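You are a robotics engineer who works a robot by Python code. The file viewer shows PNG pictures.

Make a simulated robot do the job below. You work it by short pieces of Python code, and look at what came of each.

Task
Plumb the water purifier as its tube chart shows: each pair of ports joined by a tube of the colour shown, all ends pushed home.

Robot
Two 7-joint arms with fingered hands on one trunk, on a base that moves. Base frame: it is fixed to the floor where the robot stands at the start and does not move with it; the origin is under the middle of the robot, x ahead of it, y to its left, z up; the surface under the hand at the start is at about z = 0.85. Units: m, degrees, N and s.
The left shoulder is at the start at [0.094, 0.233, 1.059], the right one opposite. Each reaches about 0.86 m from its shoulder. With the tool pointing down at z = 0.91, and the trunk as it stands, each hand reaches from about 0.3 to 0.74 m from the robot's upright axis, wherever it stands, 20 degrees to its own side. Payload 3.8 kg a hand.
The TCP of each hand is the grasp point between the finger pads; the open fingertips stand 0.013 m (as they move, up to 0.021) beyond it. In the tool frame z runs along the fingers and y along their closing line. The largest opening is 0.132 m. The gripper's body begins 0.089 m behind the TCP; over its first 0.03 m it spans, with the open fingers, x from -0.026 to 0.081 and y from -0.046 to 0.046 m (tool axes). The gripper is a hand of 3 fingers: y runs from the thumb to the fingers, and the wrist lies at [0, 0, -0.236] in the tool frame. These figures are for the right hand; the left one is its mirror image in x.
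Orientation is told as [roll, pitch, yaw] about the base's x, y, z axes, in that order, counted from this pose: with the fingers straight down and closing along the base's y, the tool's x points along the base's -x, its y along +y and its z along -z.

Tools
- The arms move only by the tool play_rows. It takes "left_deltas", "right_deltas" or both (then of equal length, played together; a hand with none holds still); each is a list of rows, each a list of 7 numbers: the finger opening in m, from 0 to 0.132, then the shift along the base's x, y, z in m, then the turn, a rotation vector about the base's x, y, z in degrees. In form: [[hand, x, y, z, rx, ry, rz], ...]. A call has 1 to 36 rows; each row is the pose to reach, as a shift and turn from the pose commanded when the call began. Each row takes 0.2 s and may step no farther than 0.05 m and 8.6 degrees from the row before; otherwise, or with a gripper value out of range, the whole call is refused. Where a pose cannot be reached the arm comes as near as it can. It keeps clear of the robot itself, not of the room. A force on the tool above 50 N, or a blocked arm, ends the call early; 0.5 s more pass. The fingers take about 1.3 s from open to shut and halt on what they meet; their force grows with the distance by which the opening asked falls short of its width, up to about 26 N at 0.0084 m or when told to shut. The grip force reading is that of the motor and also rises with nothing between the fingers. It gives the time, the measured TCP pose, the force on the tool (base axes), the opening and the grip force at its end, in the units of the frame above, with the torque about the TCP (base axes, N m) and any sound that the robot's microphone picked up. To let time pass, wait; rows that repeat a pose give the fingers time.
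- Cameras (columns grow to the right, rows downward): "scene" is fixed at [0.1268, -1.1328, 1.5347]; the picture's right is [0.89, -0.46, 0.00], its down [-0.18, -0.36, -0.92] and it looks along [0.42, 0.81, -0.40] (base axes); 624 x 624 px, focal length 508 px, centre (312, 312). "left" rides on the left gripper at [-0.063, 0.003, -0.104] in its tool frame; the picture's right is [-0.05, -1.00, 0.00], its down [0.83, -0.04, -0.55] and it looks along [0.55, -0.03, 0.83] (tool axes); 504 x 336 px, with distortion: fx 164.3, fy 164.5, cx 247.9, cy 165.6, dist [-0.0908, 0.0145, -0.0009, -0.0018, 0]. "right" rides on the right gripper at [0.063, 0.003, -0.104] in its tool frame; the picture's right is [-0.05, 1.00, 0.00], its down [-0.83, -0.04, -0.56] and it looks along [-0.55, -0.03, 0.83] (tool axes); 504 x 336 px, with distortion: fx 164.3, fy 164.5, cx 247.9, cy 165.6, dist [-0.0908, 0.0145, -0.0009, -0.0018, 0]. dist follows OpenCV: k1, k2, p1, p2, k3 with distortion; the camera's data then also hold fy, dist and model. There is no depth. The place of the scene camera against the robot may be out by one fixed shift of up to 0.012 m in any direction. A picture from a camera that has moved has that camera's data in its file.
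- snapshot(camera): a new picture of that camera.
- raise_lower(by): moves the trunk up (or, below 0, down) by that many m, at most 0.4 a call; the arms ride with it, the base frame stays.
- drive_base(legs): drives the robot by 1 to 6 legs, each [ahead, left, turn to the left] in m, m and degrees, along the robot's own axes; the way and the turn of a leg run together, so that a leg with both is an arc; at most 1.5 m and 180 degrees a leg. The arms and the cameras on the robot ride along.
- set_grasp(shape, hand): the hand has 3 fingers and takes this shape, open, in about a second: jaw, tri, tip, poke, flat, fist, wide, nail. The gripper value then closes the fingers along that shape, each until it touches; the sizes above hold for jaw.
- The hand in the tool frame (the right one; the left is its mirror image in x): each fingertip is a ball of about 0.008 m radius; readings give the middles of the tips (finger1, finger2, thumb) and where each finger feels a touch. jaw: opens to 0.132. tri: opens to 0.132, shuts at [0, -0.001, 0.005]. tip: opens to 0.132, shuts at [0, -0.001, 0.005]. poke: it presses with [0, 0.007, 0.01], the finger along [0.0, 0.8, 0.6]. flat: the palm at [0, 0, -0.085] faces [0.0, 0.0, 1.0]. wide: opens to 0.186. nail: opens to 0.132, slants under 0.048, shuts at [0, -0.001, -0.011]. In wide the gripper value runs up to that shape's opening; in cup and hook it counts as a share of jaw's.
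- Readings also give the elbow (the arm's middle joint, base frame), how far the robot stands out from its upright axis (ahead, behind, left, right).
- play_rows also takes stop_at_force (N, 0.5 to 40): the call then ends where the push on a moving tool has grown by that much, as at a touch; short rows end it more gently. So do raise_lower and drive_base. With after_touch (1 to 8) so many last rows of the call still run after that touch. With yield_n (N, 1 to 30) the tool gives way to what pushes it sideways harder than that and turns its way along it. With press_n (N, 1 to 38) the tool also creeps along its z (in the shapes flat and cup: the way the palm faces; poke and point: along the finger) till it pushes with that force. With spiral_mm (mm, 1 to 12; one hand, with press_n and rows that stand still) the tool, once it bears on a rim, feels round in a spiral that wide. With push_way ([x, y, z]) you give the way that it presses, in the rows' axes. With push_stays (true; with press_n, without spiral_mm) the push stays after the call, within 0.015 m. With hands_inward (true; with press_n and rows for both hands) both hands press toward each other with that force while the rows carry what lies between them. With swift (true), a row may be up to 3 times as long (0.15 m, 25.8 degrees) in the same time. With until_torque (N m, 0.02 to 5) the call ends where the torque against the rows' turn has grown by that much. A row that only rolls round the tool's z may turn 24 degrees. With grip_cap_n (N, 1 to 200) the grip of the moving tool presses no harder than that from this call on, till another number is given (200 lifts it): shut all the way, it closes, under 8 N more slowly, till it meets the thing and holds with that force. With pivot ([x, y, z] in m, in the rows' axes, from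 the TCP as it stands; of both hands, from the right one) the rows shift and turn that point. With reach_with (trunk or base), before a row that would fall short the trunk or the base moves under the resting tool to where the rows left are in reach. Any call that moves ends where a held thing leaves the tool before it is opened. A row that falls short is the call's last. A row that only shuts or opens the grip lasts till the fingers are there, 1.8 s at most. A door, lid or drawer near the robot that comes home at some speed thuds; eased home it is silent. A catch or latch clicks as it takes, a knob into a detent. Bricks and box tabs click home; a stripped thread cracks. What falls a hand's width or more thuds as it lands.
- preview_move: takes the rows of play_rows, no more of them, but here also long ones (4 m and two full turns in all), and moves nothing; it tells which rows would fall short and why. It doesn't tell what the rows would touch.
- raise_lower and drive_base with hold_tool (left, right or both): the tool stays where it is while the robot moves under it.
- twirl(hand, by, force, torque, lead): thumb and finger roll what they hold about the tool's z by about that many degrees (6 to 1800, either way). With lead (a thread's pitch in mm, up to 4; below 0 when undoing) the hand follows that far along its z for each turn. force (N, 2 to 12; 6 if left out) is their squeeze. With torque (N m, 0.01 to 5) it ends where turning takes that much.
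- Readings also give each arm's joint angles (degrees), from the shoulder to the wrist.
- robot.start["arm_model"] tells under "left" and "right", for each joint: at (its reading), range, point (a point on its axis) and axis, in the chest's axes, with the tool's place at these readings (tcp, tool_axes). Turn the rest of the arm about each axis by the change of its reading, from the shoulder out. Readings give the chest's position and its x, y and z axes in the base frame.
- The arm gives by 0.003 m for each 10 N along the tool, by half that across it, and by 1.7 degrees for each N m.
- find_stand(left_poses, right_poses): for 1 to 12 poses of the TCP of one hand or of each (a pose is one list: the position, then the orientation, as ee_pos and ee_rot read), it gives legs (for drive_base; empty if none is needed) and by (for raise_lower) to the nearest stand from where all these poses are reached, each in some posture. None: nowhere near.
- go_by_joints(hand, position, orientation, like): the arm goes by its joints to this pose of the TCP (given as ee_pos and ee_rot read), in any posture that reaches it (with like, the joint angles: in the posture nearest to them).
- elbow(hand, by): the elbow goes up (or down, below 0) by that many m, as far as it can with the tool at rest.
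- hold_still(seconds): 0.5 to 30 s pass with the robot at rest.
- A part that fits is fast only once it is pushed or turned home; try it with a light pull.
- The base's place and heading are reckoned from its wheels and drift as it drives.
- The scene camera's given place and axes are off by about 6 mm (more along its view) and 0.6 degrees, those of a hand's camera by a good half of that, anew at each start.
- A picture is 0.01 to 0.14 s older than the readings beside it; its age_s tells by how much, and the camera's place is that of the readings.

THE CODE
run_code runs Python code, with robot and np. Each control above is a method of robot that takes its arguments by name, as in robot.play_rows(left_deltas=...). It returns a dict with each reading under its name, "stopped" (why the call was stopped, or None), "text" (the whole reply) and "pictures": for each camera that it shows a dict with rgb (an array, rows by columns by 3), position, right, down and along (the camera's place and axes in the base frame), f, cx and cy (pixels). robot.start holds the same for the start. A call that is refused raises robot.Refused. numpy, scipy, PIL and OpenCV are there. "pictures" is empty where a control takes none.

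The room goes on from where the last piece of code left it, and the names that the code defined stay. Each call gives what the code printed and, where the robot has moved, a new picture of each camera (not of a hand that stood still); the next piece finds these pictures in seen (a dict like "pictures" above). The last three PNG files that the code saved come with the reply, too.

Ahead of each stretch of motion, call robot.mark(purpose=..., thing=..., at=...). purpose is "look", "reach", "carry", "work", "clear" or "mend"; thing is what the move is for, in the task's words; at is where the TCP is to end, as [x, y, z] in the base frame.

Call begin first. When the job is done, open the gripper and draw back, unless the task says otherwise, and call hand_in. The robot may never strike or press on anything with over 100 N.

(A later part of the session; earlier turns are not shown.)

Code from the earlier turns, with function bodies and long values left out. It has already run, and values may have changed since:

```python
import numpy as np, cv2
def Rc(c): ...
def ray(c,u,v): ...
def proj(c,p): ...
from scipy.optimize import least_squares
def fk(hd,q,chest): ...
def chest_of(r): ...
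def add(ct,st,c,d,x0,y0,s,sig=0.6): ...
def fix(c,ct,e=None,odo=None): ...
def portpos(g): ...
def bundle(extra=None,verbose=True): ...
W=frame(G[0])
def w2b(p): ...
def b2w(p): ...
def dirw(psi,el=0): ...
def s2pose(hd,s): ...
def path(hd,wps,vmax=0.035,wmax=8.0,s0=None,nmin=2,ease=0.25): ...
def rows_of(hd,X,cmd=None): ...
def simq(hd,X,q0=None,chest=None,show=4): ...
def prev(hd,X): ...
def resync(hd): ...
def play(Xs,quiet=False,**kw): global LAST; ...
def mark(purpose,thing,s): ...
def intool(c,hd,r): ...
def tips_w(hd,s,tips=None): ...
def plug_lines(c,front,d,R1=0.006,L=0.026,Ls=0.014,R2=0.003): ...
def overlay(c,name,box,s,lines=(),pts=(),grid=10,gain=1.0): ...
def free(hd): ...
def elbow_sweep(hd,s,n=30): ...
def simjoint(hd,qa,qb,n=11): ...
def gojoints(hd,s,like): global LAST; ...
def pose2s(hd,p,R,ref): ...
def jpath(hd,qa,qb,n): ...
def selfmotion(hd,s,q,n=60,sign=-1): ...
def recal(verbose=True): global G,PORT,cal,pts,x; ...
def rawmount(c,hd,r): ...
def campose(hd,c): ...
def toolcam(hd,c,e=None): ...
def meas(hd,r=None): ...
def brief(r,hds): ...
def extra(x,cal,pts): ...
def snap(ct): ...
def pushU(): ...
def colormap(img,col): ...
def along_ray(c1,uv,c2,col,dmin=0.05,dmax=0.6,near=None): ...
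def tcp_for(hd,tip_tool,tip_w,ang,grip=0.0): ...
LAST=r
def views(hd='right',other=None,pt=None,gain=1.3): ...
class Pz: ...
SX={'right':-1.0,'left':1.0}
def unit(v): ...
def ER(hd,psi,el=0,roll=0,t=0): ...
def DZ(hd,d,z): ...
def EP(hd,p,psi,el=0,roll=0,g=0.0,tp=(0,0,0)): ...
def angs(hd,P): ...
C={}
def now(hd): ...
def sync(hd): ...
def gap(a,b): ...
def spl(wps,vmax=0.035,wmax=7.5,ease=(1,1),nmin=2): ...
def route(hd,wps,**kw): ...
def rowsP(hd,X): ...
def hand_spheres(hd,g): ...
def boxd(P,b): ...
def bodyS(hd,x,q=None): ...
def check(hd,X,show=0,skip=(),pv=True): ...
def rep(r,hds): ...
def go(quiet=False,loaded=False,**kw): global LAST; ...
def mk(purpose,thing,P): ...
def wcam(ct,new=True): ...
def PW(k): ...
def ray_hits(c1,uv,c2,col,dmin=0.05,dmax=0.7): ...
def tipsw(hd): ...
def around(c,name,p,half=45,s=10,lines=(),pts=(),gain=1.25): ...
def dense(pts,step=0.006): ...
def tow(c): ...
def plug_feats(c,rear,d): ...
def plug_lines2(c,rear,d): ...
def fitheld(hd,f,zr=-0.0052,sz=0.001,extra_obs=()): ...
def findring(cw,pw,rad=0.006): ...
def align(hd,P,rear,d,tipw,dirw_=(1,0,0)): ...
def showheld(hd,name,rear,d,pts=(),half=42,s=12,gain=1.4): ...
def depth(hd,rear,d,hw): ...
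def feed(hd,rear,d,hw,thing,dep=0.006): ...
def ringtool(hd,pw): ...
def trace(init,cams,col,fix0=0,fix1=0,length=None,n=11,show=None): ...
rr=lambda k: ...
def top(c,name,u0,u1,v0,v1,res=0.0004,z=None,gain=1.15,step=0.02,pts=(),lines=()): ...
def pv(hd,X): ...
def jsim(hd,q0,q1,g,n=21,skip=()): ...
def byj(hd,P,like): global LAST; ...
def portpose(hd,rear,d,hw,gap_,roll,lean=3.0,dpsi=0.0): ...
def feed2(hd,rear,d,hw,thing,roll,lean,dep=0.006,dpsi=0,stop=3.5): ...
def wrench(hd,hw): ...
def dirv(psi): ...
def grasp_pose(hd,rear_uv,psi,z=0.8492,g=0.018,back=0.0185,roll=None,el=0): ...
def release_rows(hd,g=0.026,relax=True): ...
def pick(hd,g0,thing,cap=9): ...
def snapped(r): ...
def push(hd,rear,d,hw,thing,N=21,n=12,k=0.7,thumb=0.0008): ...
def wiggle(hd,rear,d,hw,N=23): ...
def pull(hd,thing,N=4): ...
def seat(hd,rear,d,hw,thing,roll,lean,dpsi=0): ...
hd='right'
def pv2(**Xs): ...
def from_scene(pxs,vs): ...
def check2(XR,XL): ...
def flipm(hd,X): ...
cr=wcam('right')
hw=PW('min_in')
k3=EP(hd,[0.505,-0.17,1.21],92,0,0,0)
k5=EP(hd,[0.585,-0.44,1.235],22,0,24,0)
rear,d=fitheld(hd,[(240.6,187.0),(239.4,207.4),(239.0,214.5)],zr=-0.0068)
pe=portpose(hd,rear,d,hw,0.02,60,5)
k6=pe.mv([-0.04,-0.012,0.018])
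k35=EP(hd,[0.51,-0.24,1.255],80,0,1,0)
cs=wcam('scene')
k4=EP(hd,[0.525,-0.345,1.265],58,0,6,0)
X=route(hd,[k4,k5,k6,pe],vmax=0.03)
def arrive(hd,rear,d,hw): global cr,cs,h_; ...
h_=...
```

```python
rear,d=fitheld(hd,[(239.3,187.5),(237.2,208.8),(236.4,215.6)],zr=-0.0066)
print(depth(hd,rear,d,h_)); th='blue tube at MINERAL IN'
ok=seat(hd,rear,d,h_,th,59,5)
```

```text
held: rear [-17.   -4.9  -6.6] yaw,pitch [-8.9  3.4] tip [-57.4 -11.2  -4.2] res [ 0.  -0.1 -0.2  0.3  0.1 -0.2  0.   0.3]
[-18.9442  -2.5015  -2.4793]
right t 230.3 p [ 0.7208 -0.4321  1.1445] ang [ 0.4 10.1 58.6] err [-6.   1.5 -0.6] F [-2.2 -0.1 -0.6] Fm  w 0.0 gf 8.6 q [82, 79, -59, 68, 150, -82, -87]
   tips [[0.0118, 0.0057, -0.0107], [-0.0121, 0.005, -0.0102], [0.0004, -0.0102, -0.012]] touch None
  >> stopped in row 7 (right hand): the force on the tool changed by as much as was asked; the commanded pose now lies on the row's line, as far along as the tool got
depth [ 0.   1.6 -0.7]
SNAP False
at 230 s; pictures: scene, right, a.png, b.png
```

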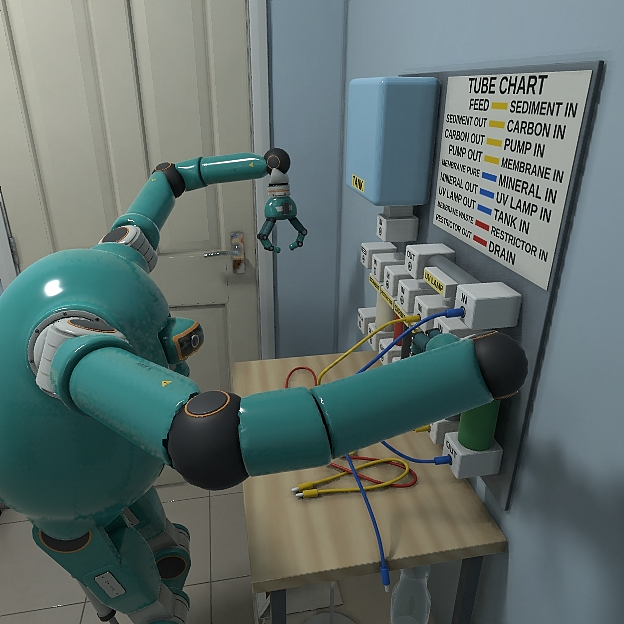

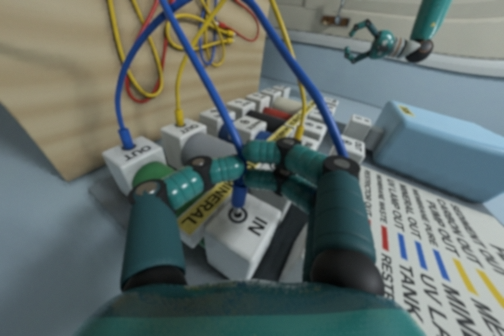

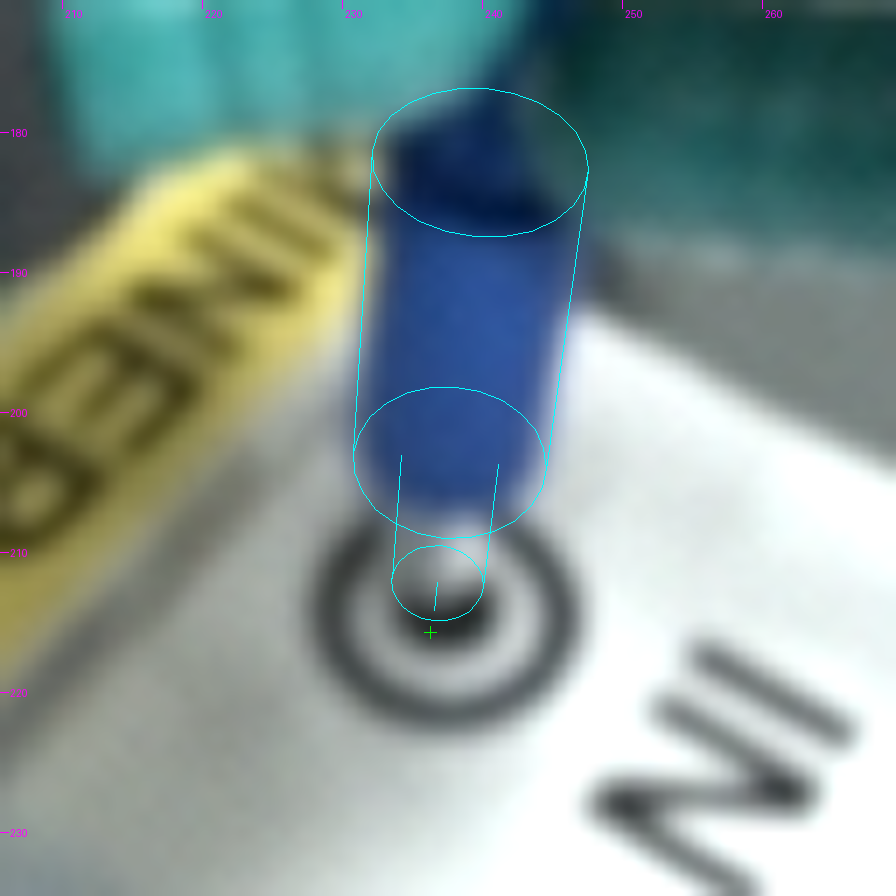

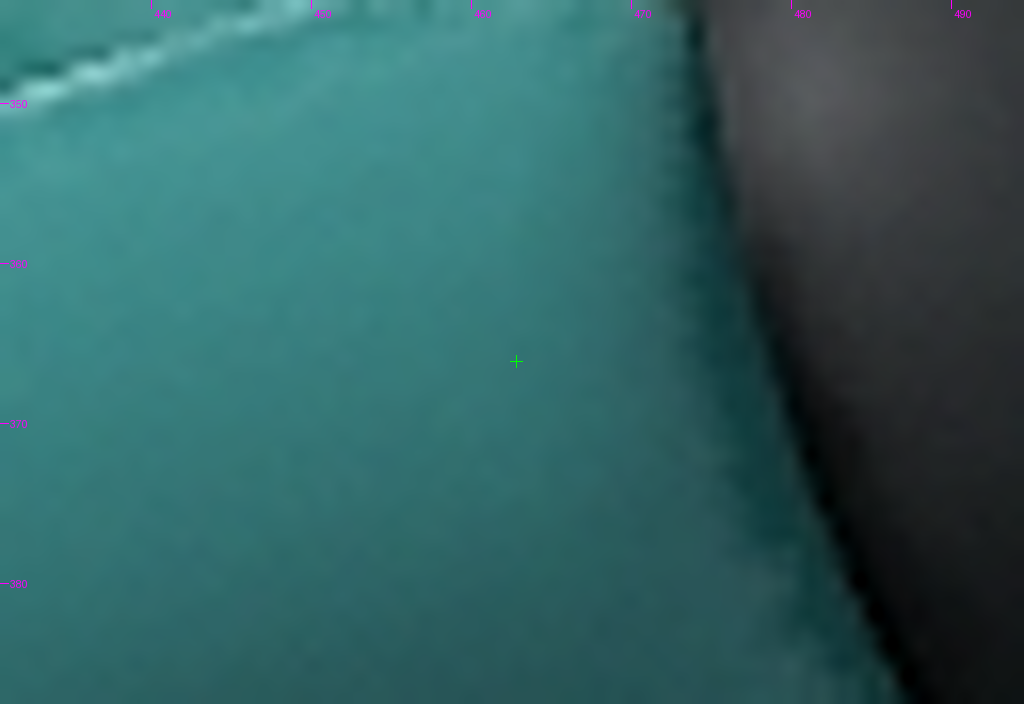

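```python
def refeed(hd,dy,dz,dep=0.0062):
    "shift by dy,dz (mm) along tool y,z projected in the face plane, then feed"
    P=now(hd); ey=P.R[:,1].copy(); ez=P.R[:,2].copy(); ey[0]=0; ez[0]=0; e=(unit(ey)*dy+unit(ez)*dz)/1000; a=C[hd]; a.g=0
    r=go(**{hd:[a.mv(e*0.6+[-0.001,0,0]),a.mv(e+[0.0005,0,0]),a.mv(e+[0.003,0,0]),a.mv(e+[dep,0,0])]},stop_at_force=4.5,loaded=True); C[hd].g=0; return r
r=refeed(hd,0,-2.4); print(depth(hd,rear,d,h_).round(1))
cr=wcam('right'); showheld(hd,'a.png',rear,d,[h_],half=32,s=14,gain=1.2)
```

```text
right t 231.5 p [ 0.7265 -0.4352  1.1465] ang [ 0.5 10.  58.7] err [-0.4 -1.   0.7] F [-3.5  0.4 -0.3] Fm  w 0.0 gf 9.3 q [81, 78, -56, 66, 149, -84, -86]
   tips [[0.0118, 0.0057, -0.0107], [-0.0121, 0.005, -0.0102], [0.0004, -0.0102, -0.012]] touch None
[ 5.8 -1.4  1.2]
at 232 s; pictures: scene, right, a.png
```

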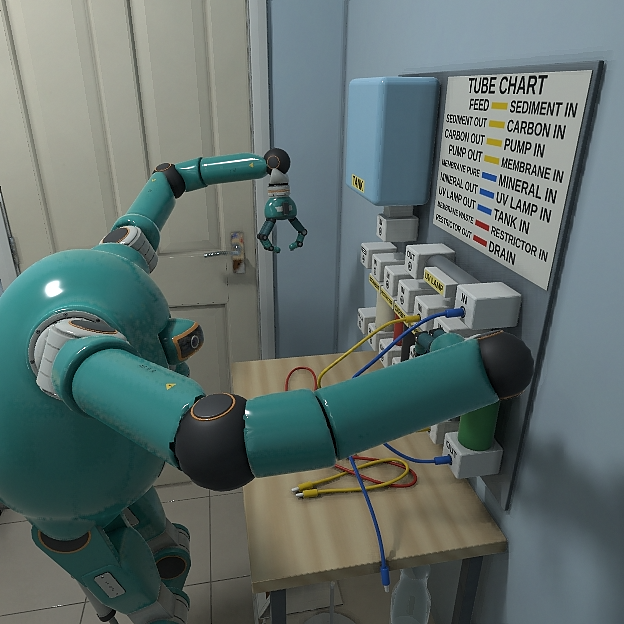

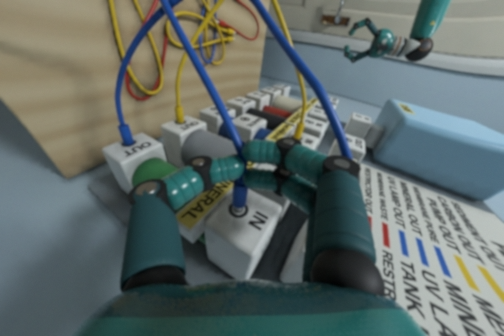

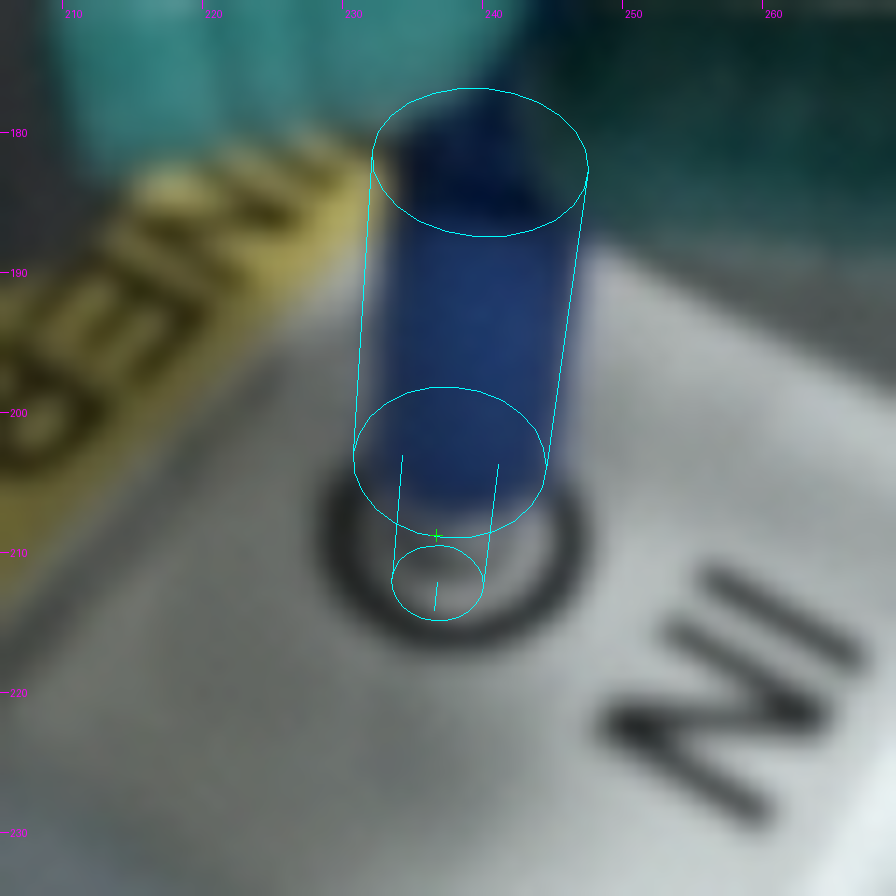

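```python
rear,d=fitheld(hd,[(240.0,186.8),(238.8,207.5),(238.4,214.0)],zr=-0.0068)
h2,s_=findring(cr,h_,0.003); print((h2-h_)*1000); h_=(h_+h2)/2
r=push(hd,rear,d,h_,th); ok=snapped(r)
if ok: pull(hd,th)
cr=wcam('right'); showheld(hd,'a.png',rear,d,[h_],half=32,s=14,gain=1.2)
```

```text
held: rear [-16.   -4.4  -6.7] yaw,pitch [-7.   5.2] tip [-56.4  -9.4  -3.1] res [ 0.  -0.2 -0.   0.4  0.  -0.2  0.1  0.5]
[0.  0.6 1.2]
side shift [ 0.   0.1 -0.9]
right t 234.1 p [ 0.737  -0.4362  1.145 ] ang [ 0.9  9.9 58.5] err [10.  -2.2  0.2] F [-20.   -0.3   0.3] Fm [-15.1  -0.7   0.5] w 0.0 gf 8.7 q [83, 75, -56, 61, 147, -86, -87]
   tips [[0.0118, 0.0057, -0.0107], [-0.0118, 0.0063, -0.0108], [0.0004, -0.0102, -0.012]] touch [None, [-0.0161, 0.0018, -0.0036], None]
  >> heard: snap
depth [15.2 -0.5 -0.1]
F [-15.1  -0.7   0.5] M at hole [-0.    -0.07   0.022]
right t 236.3 p [ 0.7326 -0.4356  1.1454] ang [ 0.3 10.2 58.6] err [0.  0.7 0.2] F [ 5.  -0.7  0. ] Fm [ 4.8 -0.5  0.5] w 0.0 gf 9.6 q [81, 77, -55, 65, 148, -84, -86]
   tips [[0.0118, 0.0057, -0.0107], [-0.0121, 0.0055, -0.0112], [0.0004, -0.0102, -0.012]] touch None
pull moved mm -4.4
at 236 s; pictures: scene, right, a.png
```

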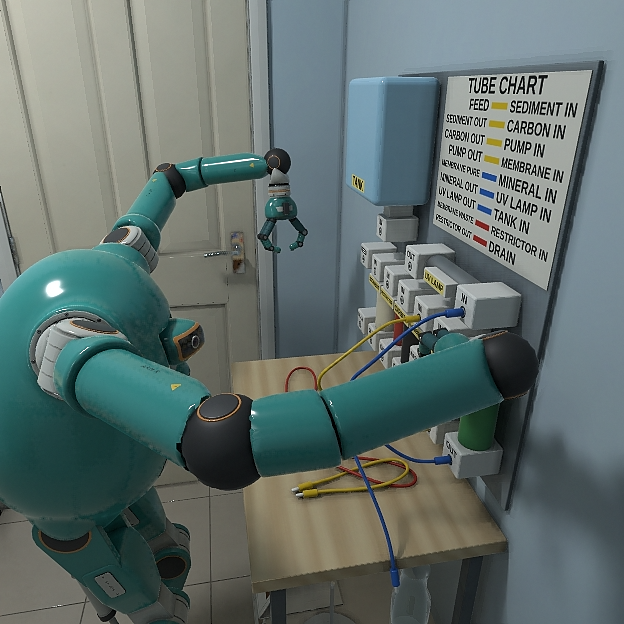

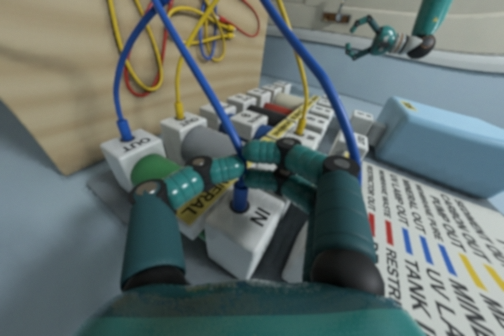

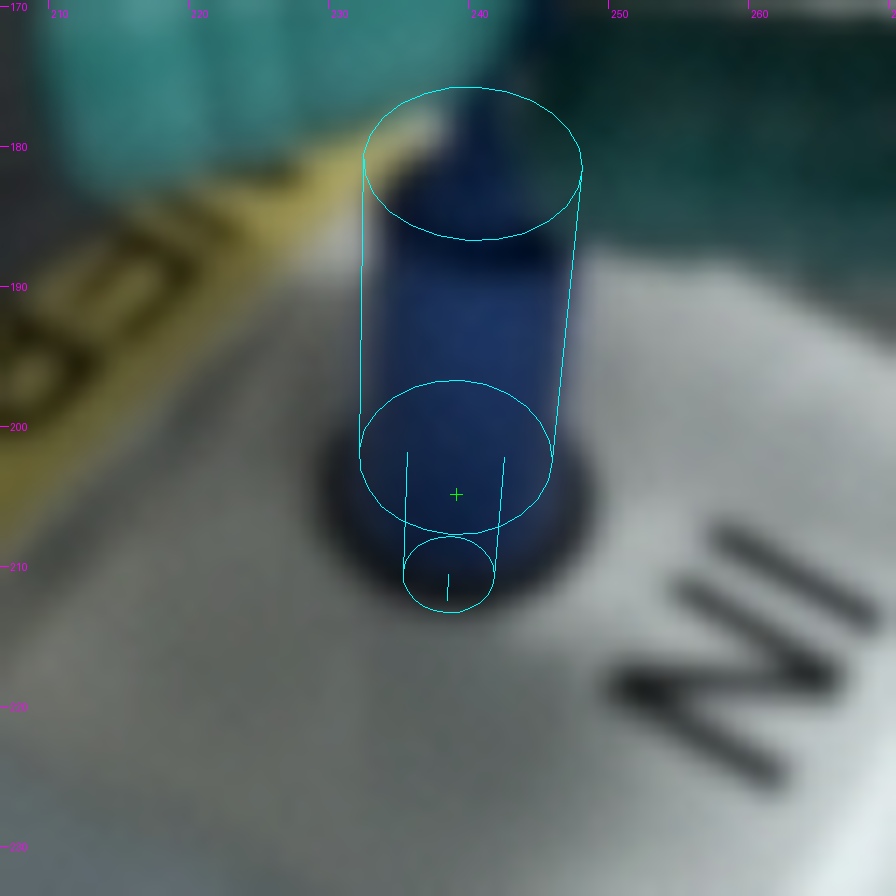

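```python
cs=wcam('scene'); cl=wcam('left')
overlay(cs,'a.png',(330,440,440,610),6,gain=1.3)
o,d_=ray(cs,394,571); L=np.array([o+d_*(v-o[1])/d_[1] for v in np.arange(-0.66,-0.44,0.02)]); print(L.round(3).tolist())
q=proj(cl,L); print(q.round(1).tolist())
overlay(cl,'b.png',(160,190,280,310),9,pts=q,gain=1.5)
```

```text
[[0.602, -0.66, 1.006], [0.611, -0.64, 0.979], [0.62, -0.62, 0.953], [0.629, -0.6, 0.927], [0.638, -0.58, 0.901], [0.647, -0.56, 0.875], [0.656, -0.54, 0.848], [0.665, -0.52, 0.822], [0.674, -0.5, 0.796], [0.683, -0.48, 0.77], [0.692, -0.46, 0.744], [0.701, -0.44, 0.718]]
[[194.7, 270.3], [197.7, 264.1], [200.7, 258.0], [203.8, 252.0], [206.8, 245.9], [209.7, 239.9], [212.7, 233.9], [215.7, 227.9], [218.6, 222.0], [221.5, 216.2], [224.3, 210.4], [227.2, 204.7]]
at 236 s; pictures: a.png, b.png
```

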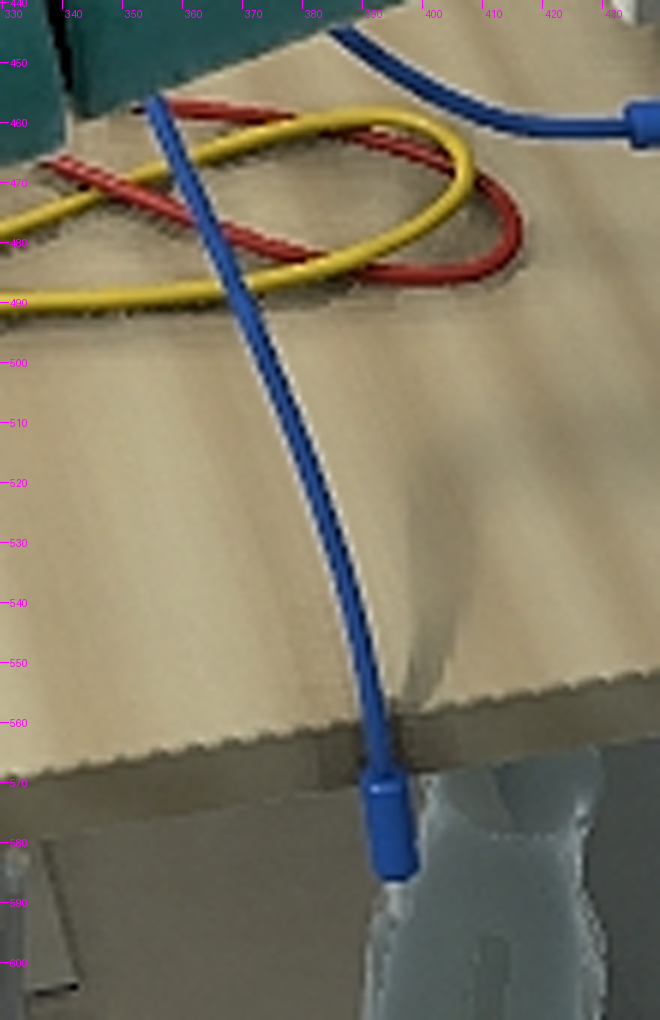

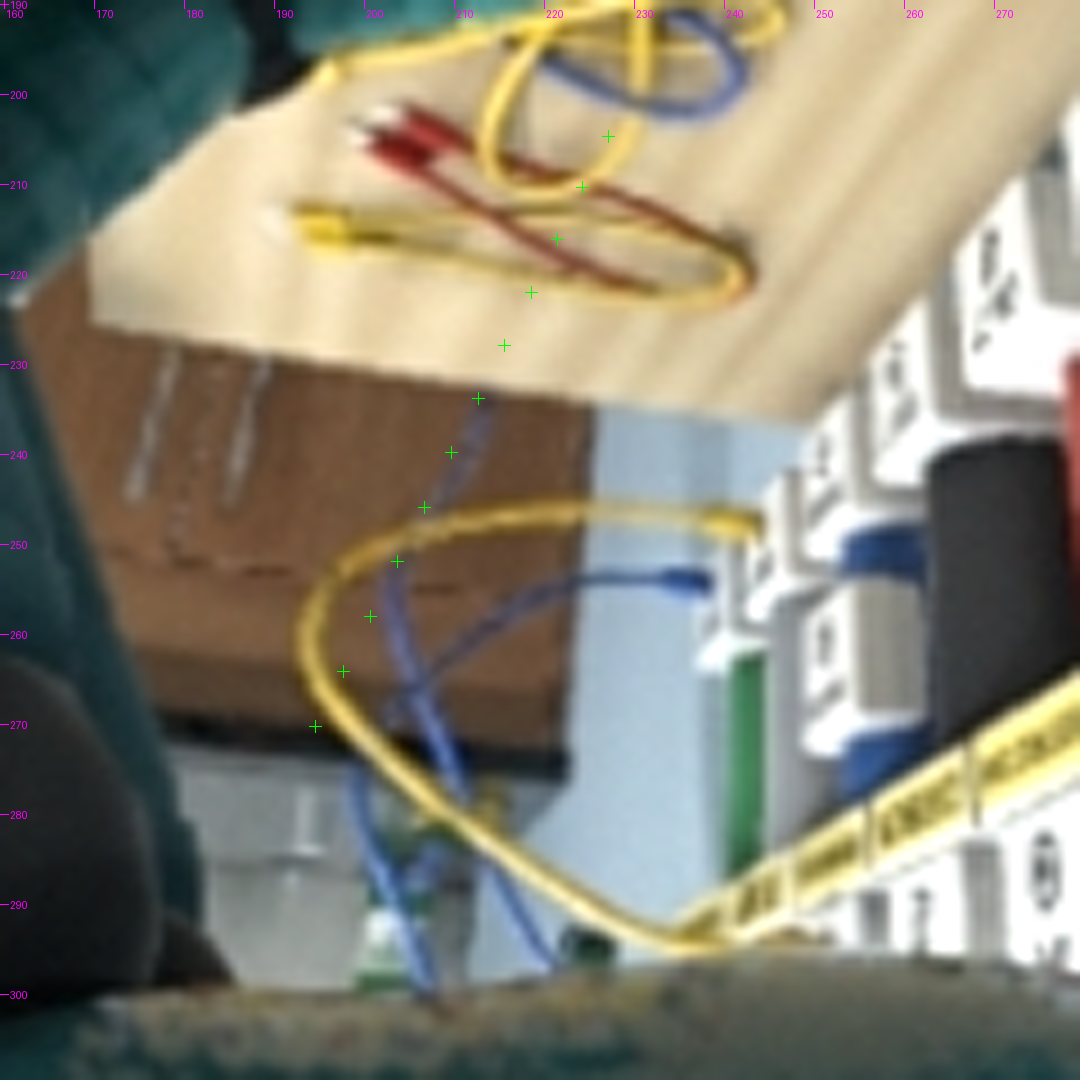

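```python
def near_curve(c1,uv,c2,poly,tmin=0.3,tmax=1.3):
    o,d_=ray(c1,*uv); ts=np.arange(tmin,tmax,0.0005); Pn=o+ts[:,None]*d_; q=proj(c2,Pn)
    pl=np.array(poly,float); k=np.r_[0,np.cumsum(np.linalg.norm(np.diff(pl,axis=0),axis=1))]; s=np.arange(0,k[-1],0.1); D=np.stack([np.interp(s,k,pl[:,0]),np.interp(s,k,pl[:,1])],1)
    e=np.linalg.norm(q[:,None]-D[None],axis=2).min(1); i=e.argmin(); return Pn[i].round(4).tolist(),round(e[i],2)
poly=[(214.5,229),(213.3,234),(211,240),(207,247),(203.5,253),(203.5,259),(206,267),(210,277)]
for uv in [(356,457),(369,489),(380,517),(388,545),(393,568)]: print(uv,near_curve(cs,uv,cl,poly))
def DP(hd,p,dirw,zw,g,tp=(0,0,0)):
    "plug direction dirw, tool z as near zw as possible"
    x=unit(dirw); z=unit(np.array(zw,float)-x*(x@np.array(zw,float))); x=x*SX[hd]; R=np.array([x,np.cross(z,x),z]).T
    return Pz(np.array(p,float)-R@np.array(tp,float),R,g)
def airgrasp(hd,rear_w,dirw,zw,g=0.024,zt=-0.007): return DP(hd,rear_w,dirw,zw,g,[SX[hd]*0.0185,0,zt])
rw=np.array([0.656,-0.538,0.851]); dw=unit([0.1,-0.3,-0.95])
G=airgrasp(hd,rw,dw,[0.4,0.9,-0.3]); pre=G.mv([0,0,0],t=[0,0,-0.045]); pre.g=0.026
R_=release_rows(hd); o=R_[-1]; b=o.mv([-0.003,0,0],t=[0,0,-0.03])
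m1=DP(hd,[0.675,-0.545,1.05],[0.7,-0.1,-0.7],[0.25,0.87,-0.4],0.026); 
X=R_+spl([o,b,m1,pre]); check(hd,X,show=4); flipm(hd,X)
hw=PW('pure'); pe=portpose(hd,rear,d,hw,0.02,-25,5)
n1=DP(hd,[0.625,-0.545,0.95],[0.65,-0.1,-0.7],[0.2,0.65,-0.7],0); n2=EP(hd,[0.585,-0.49,1.08],15,-10,15,0); n3=EP(hd,[0.545,-0.37,1.15],45,0,0,0); n4=EP(hd,[0.565,-0.23,1.11],45,0,-10,0); n5=EP(hd,[0.635,-0.21,1.0],15,0,-22,0)
Y=spl([pre,G])+spl([G,n1,n2,n3,n4,n5,pe]); check(hd,X+Y+[portpose(hd,rear,d,hw,-0.0154,-25,5)],show=5); flipm(hd,Y)
```

```text
(356, 457) ([0.6232, -0.4168, 0.9754], np.float64(0.01))
(369, 489) ([0.6435, -0.4346, 0.9194], np.float64(0.01))
(380, 517) ([0.6269, -0.5366, 0.9627], np.float64(0.04))
(388, 545) ([0.641, -0.5426, 0.9101], np.float64(0.01))
(393, 568) ([0.6593, -0.5279, 0.8399], np.float64(0.01))
   0 [78, 75, -47, 65, 143, -86, -84] 0.0
   4 [71, 70, -29, 52, 136, -103, -73] 0.0
   8 [60, 65, -18, 41, 137, -113, -55] 0.0001
   12 [39, 61, -3, 49, 136, -105, -34] 0.0
   16 [20, 52, 10, 60, 125, -90, -17] 0.0
   17 [19, 51, 12, 61, 123, -90, -16] 0.0
right rows 18 margin 2 ikerr 0.0001 q end [19, 51, 12, 61, 123, -90, -16] {'unit': (0.027, 0, 9), 'uv': (0.029, 1, 9), 'B1': (0.016, 1, 3)}
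   every row is in reach
flip margin 31 at 14
   0 [78, 75, -47, 65, 143, -86, -84] 0.0
   5 [69, 69, -26, 49, 136, -106, -68] 0.0
   10 [52, 63, -12, 41, 138, -112, -45] 0.0001
   15 [23, 54, 8, 59, 128, -93, -20] 0.0
   20 [22, 46, 12, 63, 118, -89, -15] 0.0
   25 [45, 59, -17, 40, 129, -113, -48] 0.0001
   30 [64, 75, -51, 58, 136, -111, -69] 0.0001
   35 [83, 87, -61, 89, 124, -104, -70] 0.0
   40 [111, 84, -69, 114, 121, -102, -69] 0.0
   45 [125, 55, -82, 113, 113, -92, -49] 0.0
   50 [118, 33, -99, 90, 101, -90, -26] 0.0
   54 [112, 31, -101, 72, 95, -90, -37] 0.0
right rows 55 margin 2 ikerr 0.0002 q end [112, 31, -101, 72, 95, -90, -37] {'table': (0.005, 19, 21), 'unit': (0.005, 54, 39), 'uv': (0.021, 54, 36), 'B1': (0.016, 1, 3)}
   every row is in reach
flip margin 23 at 19
at 236 s; pictures: scene
```

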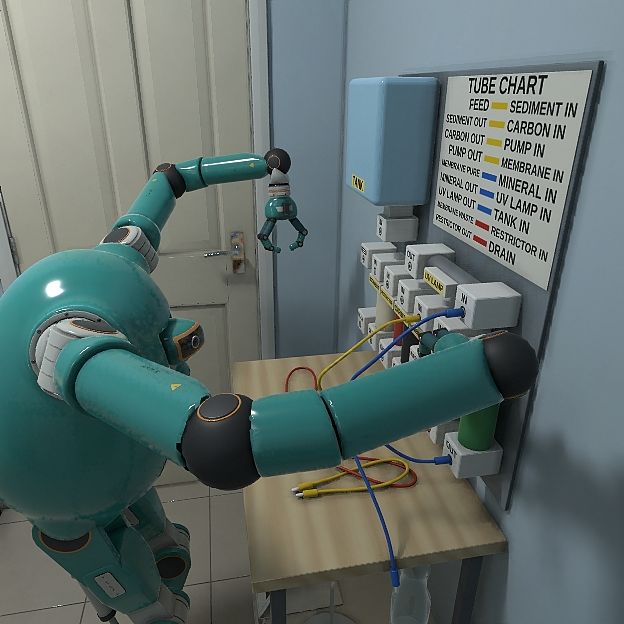

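```python
th='blue tube (MINERAL IN - MEMBRANE PURE), second end'
m1=DP(hd,[0.675,-0.555,1.03],[0.6,-0.1,-0.78],[0.25,0.87,-0.4],0.026)
X=R_+spl([o,b,m1]) if False else None
R_=release_rows(hd); o=R_[-1]; b=o.mv([-0.003,0,0],t=[0,0,-0.03]); X=R_+spl([o,b,m1])
if check(hd,X):
    mk('reach',th,G); r=go(right=X)
    cs=wcam('scene'); cr=wcam('right')
    overlay(cs,'a.png',(350,500,440,610),9,gain=1.3); overlay(cr,'b.png',(130,90,350,270),5,gain=1.3,pts=proj(cr,[rw,rw+dw*0.04]))
```

```text
right rows 14 margin 2 ikerr 0.0007 q end [57, 65, -35, 32, 155, -113, -48] {'unit': (0.027, 0, 9), 'uv': (0.029, 1, 9), 'B1': (0.016, 1, 3)}
   every row is in reach
right t 241.2 p [ 0.6709 -0.5556  1.0288] ang [ -9.3 -51.9  79.8] err [-4.1 -0.6 -1.2] F [0.5 0.4 0.4] Fm  w 0.0246 gf 0.0 q [54, 63, -26, 32, 148, -114, -46]
at 241 s; pictures: scene, right, a.png, b.png
```

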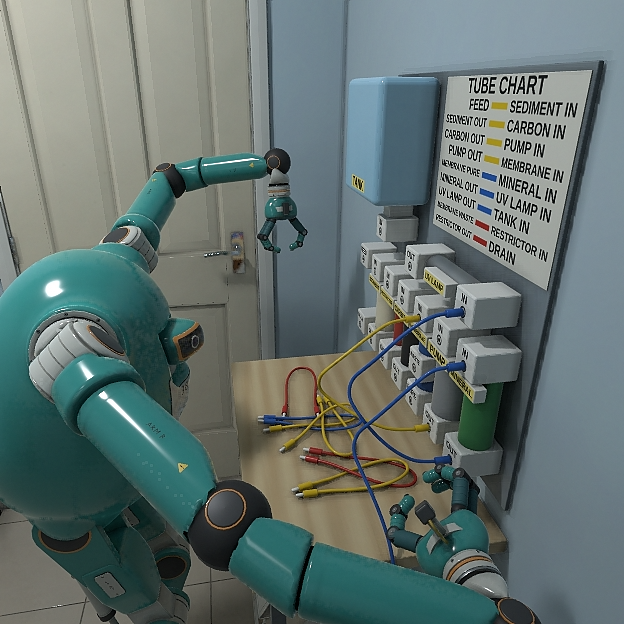

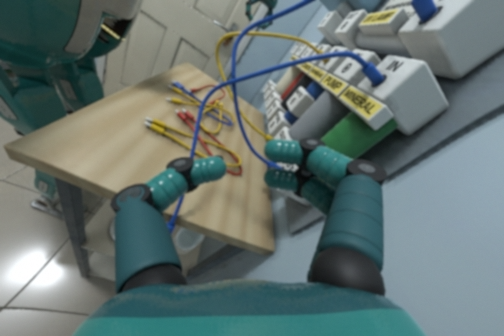

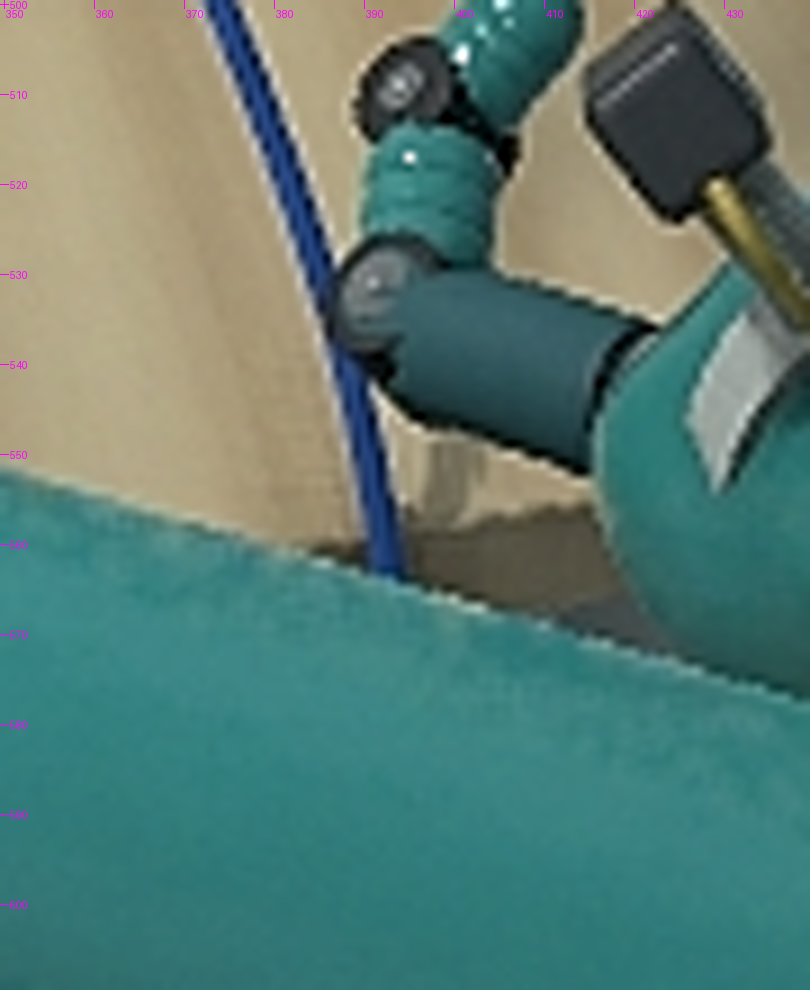

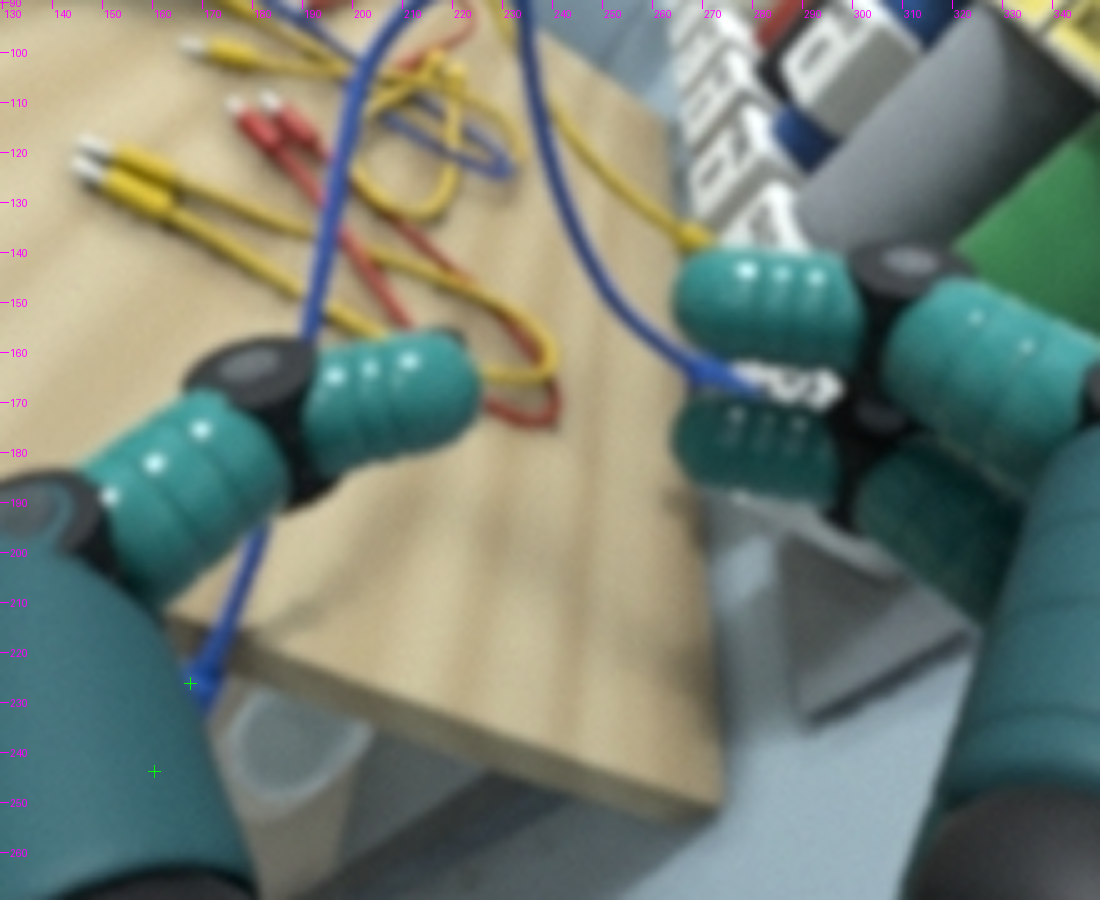

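```python
def tri2(obs):
    A=np.zeros((3,3)); b=np.zeros(3)
    for c,uv in obs:
        o,d_=ray(c,*uv); M=np.eye(3)-np.outer(d_,d_); w=1/(0.002 if c is cs else 0.0015)**2; A+=M*w; b+=M@o*w
    p=np.linalg.solve(A,b); return p,[np.round(proj(c,p)-np.array(uv),1).tolist() for c,uv in obs]
print(tri2([(cs,(393.8,569.5)),(cr,(170.5,223))]))
poly=[(209,90),(201,106),(196,130),(191.5,156),(181.5,196),(176,212),(171,222),(168,230)]
for uv in [(356,457),(370,489),(381,517),(388.7,545),(392.5,562)]: print(uv,near_curve(cs,uv,cr,poly))
```

```text
(array([ 0.6605, -0.5241,  0.8336]), [[-1.2, -0.9], [0.3, 0.7]])
(356, 457) ([0.6185, -0.4319, 0.9885], np.float64(0.04))
(370, 489) ([0.6343, -0.4651, 0.949], np.float64(0.04))
(381, 517) ([0.6466, -0.4912, 0.9131], np.float64(0.04))
(388.7, 545) ([0.6563, -0.5095, 0.8703], np.float64(0.03))
(392.5, 562) ([0.6582, -0.5262, 0.8514], np.float64(0.03))
at 241 s; pictures: none, as the robot has not moved
```

```python
rw=np.array([0.660,-0.527,0.837]); dw=unit([0.13,-0.38,-0.91])
for az in (70,76,82,88):
    zw=[np.cos(np.radians(az))*0.92,np.sin(np.radians(az))*0.92,-0.38]
    G=airgrasp(hd,rw,dw,zw,g=0.022); pre=G.mv([0,0,0],t=[0,0,-0.04]); pre.g=0.024
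    print(az,G.R[:,1].round(2),G.R[:,2].round(2)); X=route(hd,[pre,G]); check(hd,X)
```

```text
70 [ 0.94 -0.24  0.23] [ 0.31  0.89 -0.33]
right rows 8 margin 2 ikerr 0.0001 q end [23, 50, 3, 63, 119, -85, -17] {'table': (-0.009, 7, 21)}
   every row is in reach
76 [ 0.97 -0.15  0.2 ] [ 0.22  0.91 -0.35]
right rows 8 margin 2 ikerr 0.0003 q end [28, 51, -3, 57, 120, -90, -19] {'table': (-0.007, 7, 18)}
   every row is in reach
82 [ 0.98 -0.07  0.17] [ 0.13  0.92 -0.37]
right rows 8 margin 2 ikerr 0.0003 q end [34, 53, -9, 50, 121, -95, -22] {'table': (-0.006, 7, 18)}
   every row is in reach
88 [0.99 0.02 0.13] [ 0.03  0.92 -0.38]
right rows 8 margin 2 ikerr 0.0005 q end [41, 53, -16, 42, 122, -100, -25] {'table': (-0.004, 7, 18)}
   every row is in reach
at 241 s; pictures: scene
```

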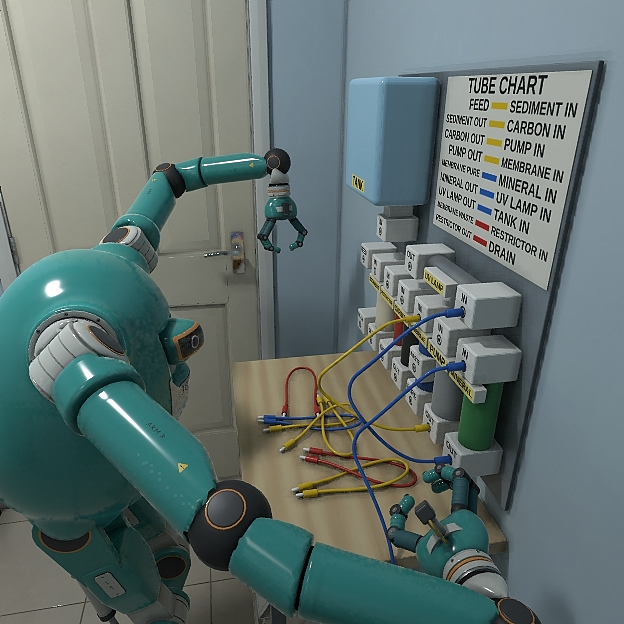

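```python
az=90; zw=[np.cos(np.radians(az))*0.92,np.sin(np.radians(az))*0.92,-0.38]
G=airgrasp(hd,rw,dw,zw,g=0.022); pre=G.mv([0,0,0],t=[0,0,-0.035]); pre.g=0.022
cs0=cs; cr0=cr
mid=DP(hd,[0.662,-0.575,0.94],[0.35,-0.28,-0.89],[0.1,0.92,-0.38],0.024)
X=route(hd,[mid,pre])
if check(hd,X):
    r=go(right=X); cr=wcam('right'); cs=wcam('scene')
    around(cr,'a.png',rw,(50,50),10,plug_lines2(cr,rw,dw),[[u,-0.52,0.8503] for u in (0.62,0.64,0.66,0.68,0.70)],1.5)
```

```text
right rows 7 margin 2 ikerr 0.0012 q end [50, 54, -25, 26, 124, -108, -33] {}
   every row is in reach
right t 243.1 p [ 0.6575 -0.5449  0.8662] ang [-71.1 -66.2  17.3] err [-0.   0.9  1.5] F [ 0.4  0.3 -0.8] Fm  w 0.022 gf 0.0 q [51, 56, -35, 28, 133, -106, -34]
at 243 s; pictures: scene, right, a.png
```

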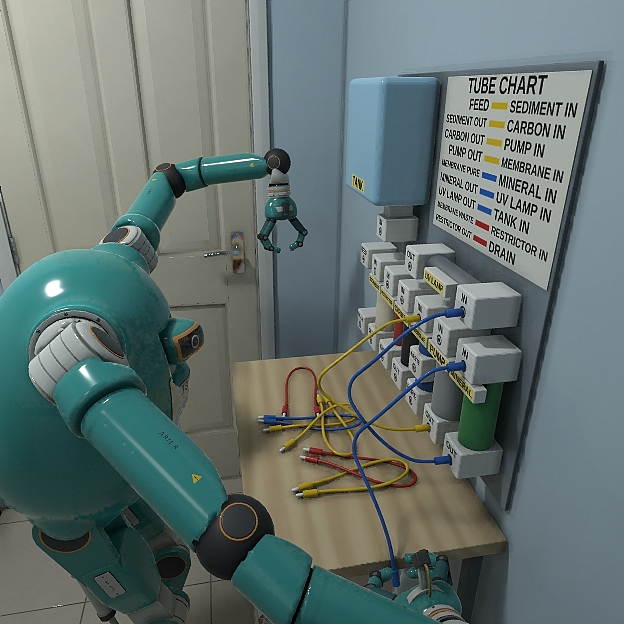

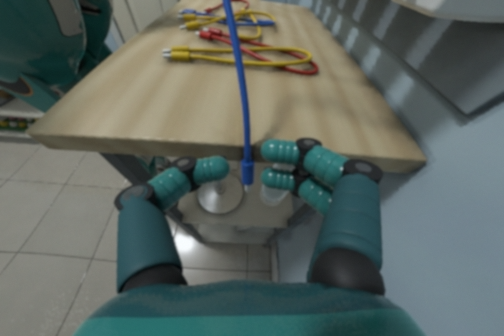

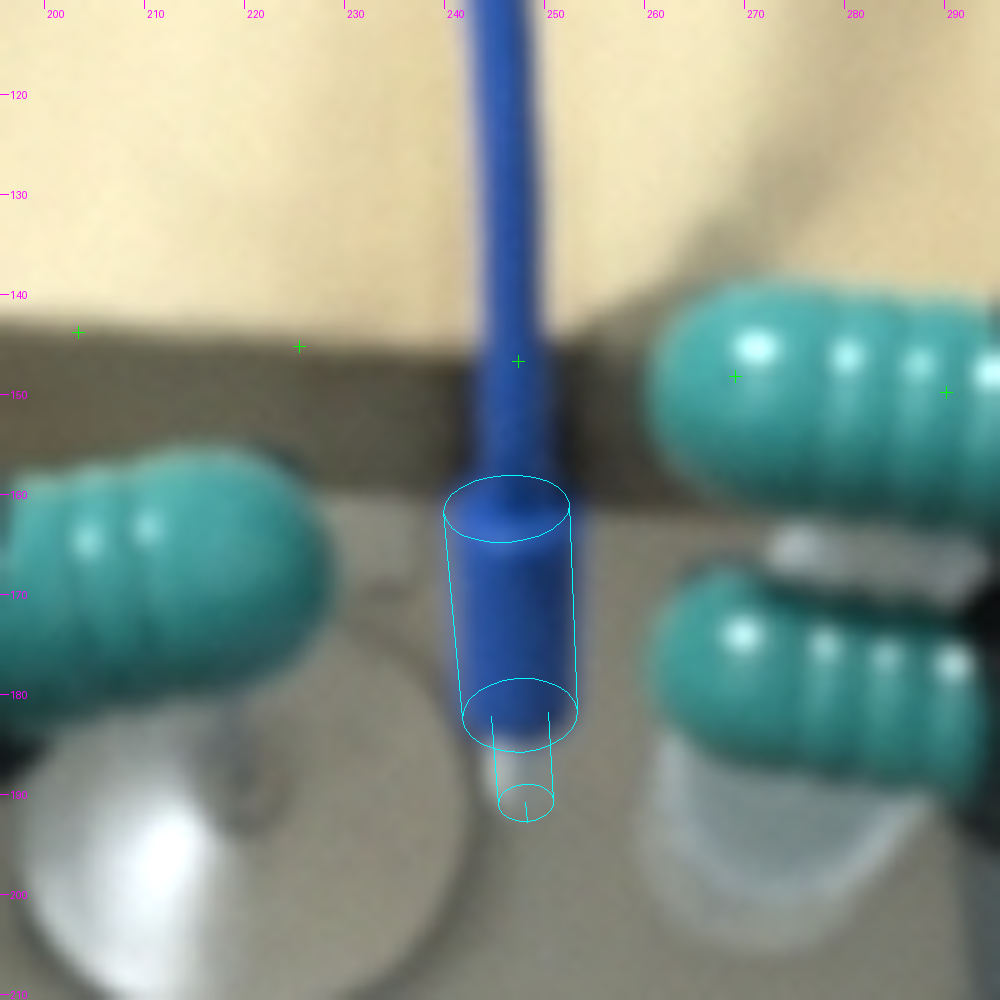

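```python
def fitplug(obs,rw0,dw0,extra=()):
    e1=unit(np.cross(dw0,[0.3,0.5,0.8])); e2=np.cross(dw0,e1)
    def dd(x): return unit(dw0+e1*x[3]+e2*x[4])
    def res(x):
        o=[]
        for c,f,sg in obs:
            F=plug_feats(c,x[:3],dd(x))
            for a,b in zip(F,f):
                if b is not None: o+=list((a-np.array(b))/sg)
        for c,s_,uv,sg in extra: o+=list((proj(c,x[:3]+dd(x)*s_)-np.array(uv))/sg)
        return np.array(o+list((x[:3]-rw0)/0.02)+list(x[3:]/0.4))
    s=least_squares(res,np.r_[rw0,0,0],x_scale=[.001]*3+[.02]*2); cov=np.linalg.inv(s.jac.T@s.jac)
    print('plug rear',s.x[:3].round(4),'dir',dd(s.x).round(2),'sd',(np.sqrt(np.diag(cov))*[1e3,1e3,1e3,57,57]).round(1),'res',s.fun.round(1)); return s.x[:3],dd(s.x)
overlay(cs,'a.png',(375,540,420,600),16,gain=1.5,lines=plug_lines2(cs,rw,dw))
rw2,dw2=fitplug([(cr,[(246.8,165.3),(247.0,184.7),(247.0,192.3)],0.7),(cs,[(393.8,571.3),(395.4,586.6),(396,594.5)],0.8)],rw,dw,[(cr0,0,(170.5,223),0.9)])
```

```text
plug rear [ 0.661  -0.5233  0.8313] dir [ 0.08 -0.37 -0.93] sd [0.7 1.9 2.8 1.8 1.4] res [ 0.2 -0.4  0.   0.4  0.   0.1 -1.1  0.1 -0.4  0.1  0.1 -0.7  0.4  1.2  0.1  0.2 -0.3 -0.1  0.1]
at 243 s; pictures: a.png
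```

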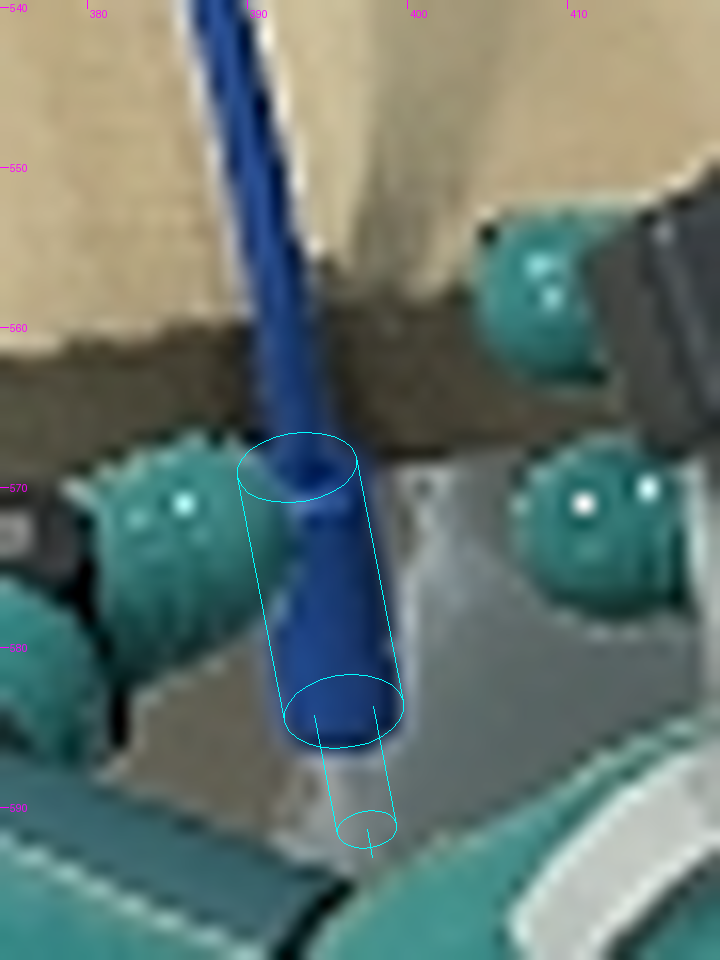

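```python
rw=np.array([0.6605,-0.526,0.8355]); dw=unit([0.09,-0.36,-0.93])
G=airgrasp(hd,rw,dw,[0,0.93,-0.37],g=0.02); mk('reach',th,G)
a_=G.mv([0,0,0],t=[0,0,-0.014]); 
r=go(right=route(hd,[a_,G],vmax=0.006),stop_at_force=2.5,loaded=True)
print('left to go',(now(hd).tool(G.p)*1000).round(1))
cr=wcam('right'); around(cr,'a.png',rw,(50,50),10,plug_lines2(cr,rw,dw),[[u,-0.519,0.8503] for u in (0.62,0.64,0.66,0.68,0.70)],1.5)
```

```text
right t 245.6 p [ 0.659  -0.5148  0.8512] ang [-76.  -68.2  12.9] err [ 0.2 -2.   1. ] F [-0.4 -1.3 -0.3] Fm  w 0.021 gf 0.1 q [48, 57, -38, 36, 139, -99, -30]
   tips [[0.0119, 0.0172, -0.0109], [-0.0114, 0.0187, -0.0107], [-0.0005, -0.0183, -0.0116]] touch [None, None, [-0.0019, -0.0191, -0.0037]]
  >> stopped in row 8 (right hand): the force on the tool changed by as much as was asked; the commanded pose now lies on the row's line, as far along as the tool got
left to go [-0.2 -0.2  2.2]
at 246 s; pictures: scene, right, a.png
```

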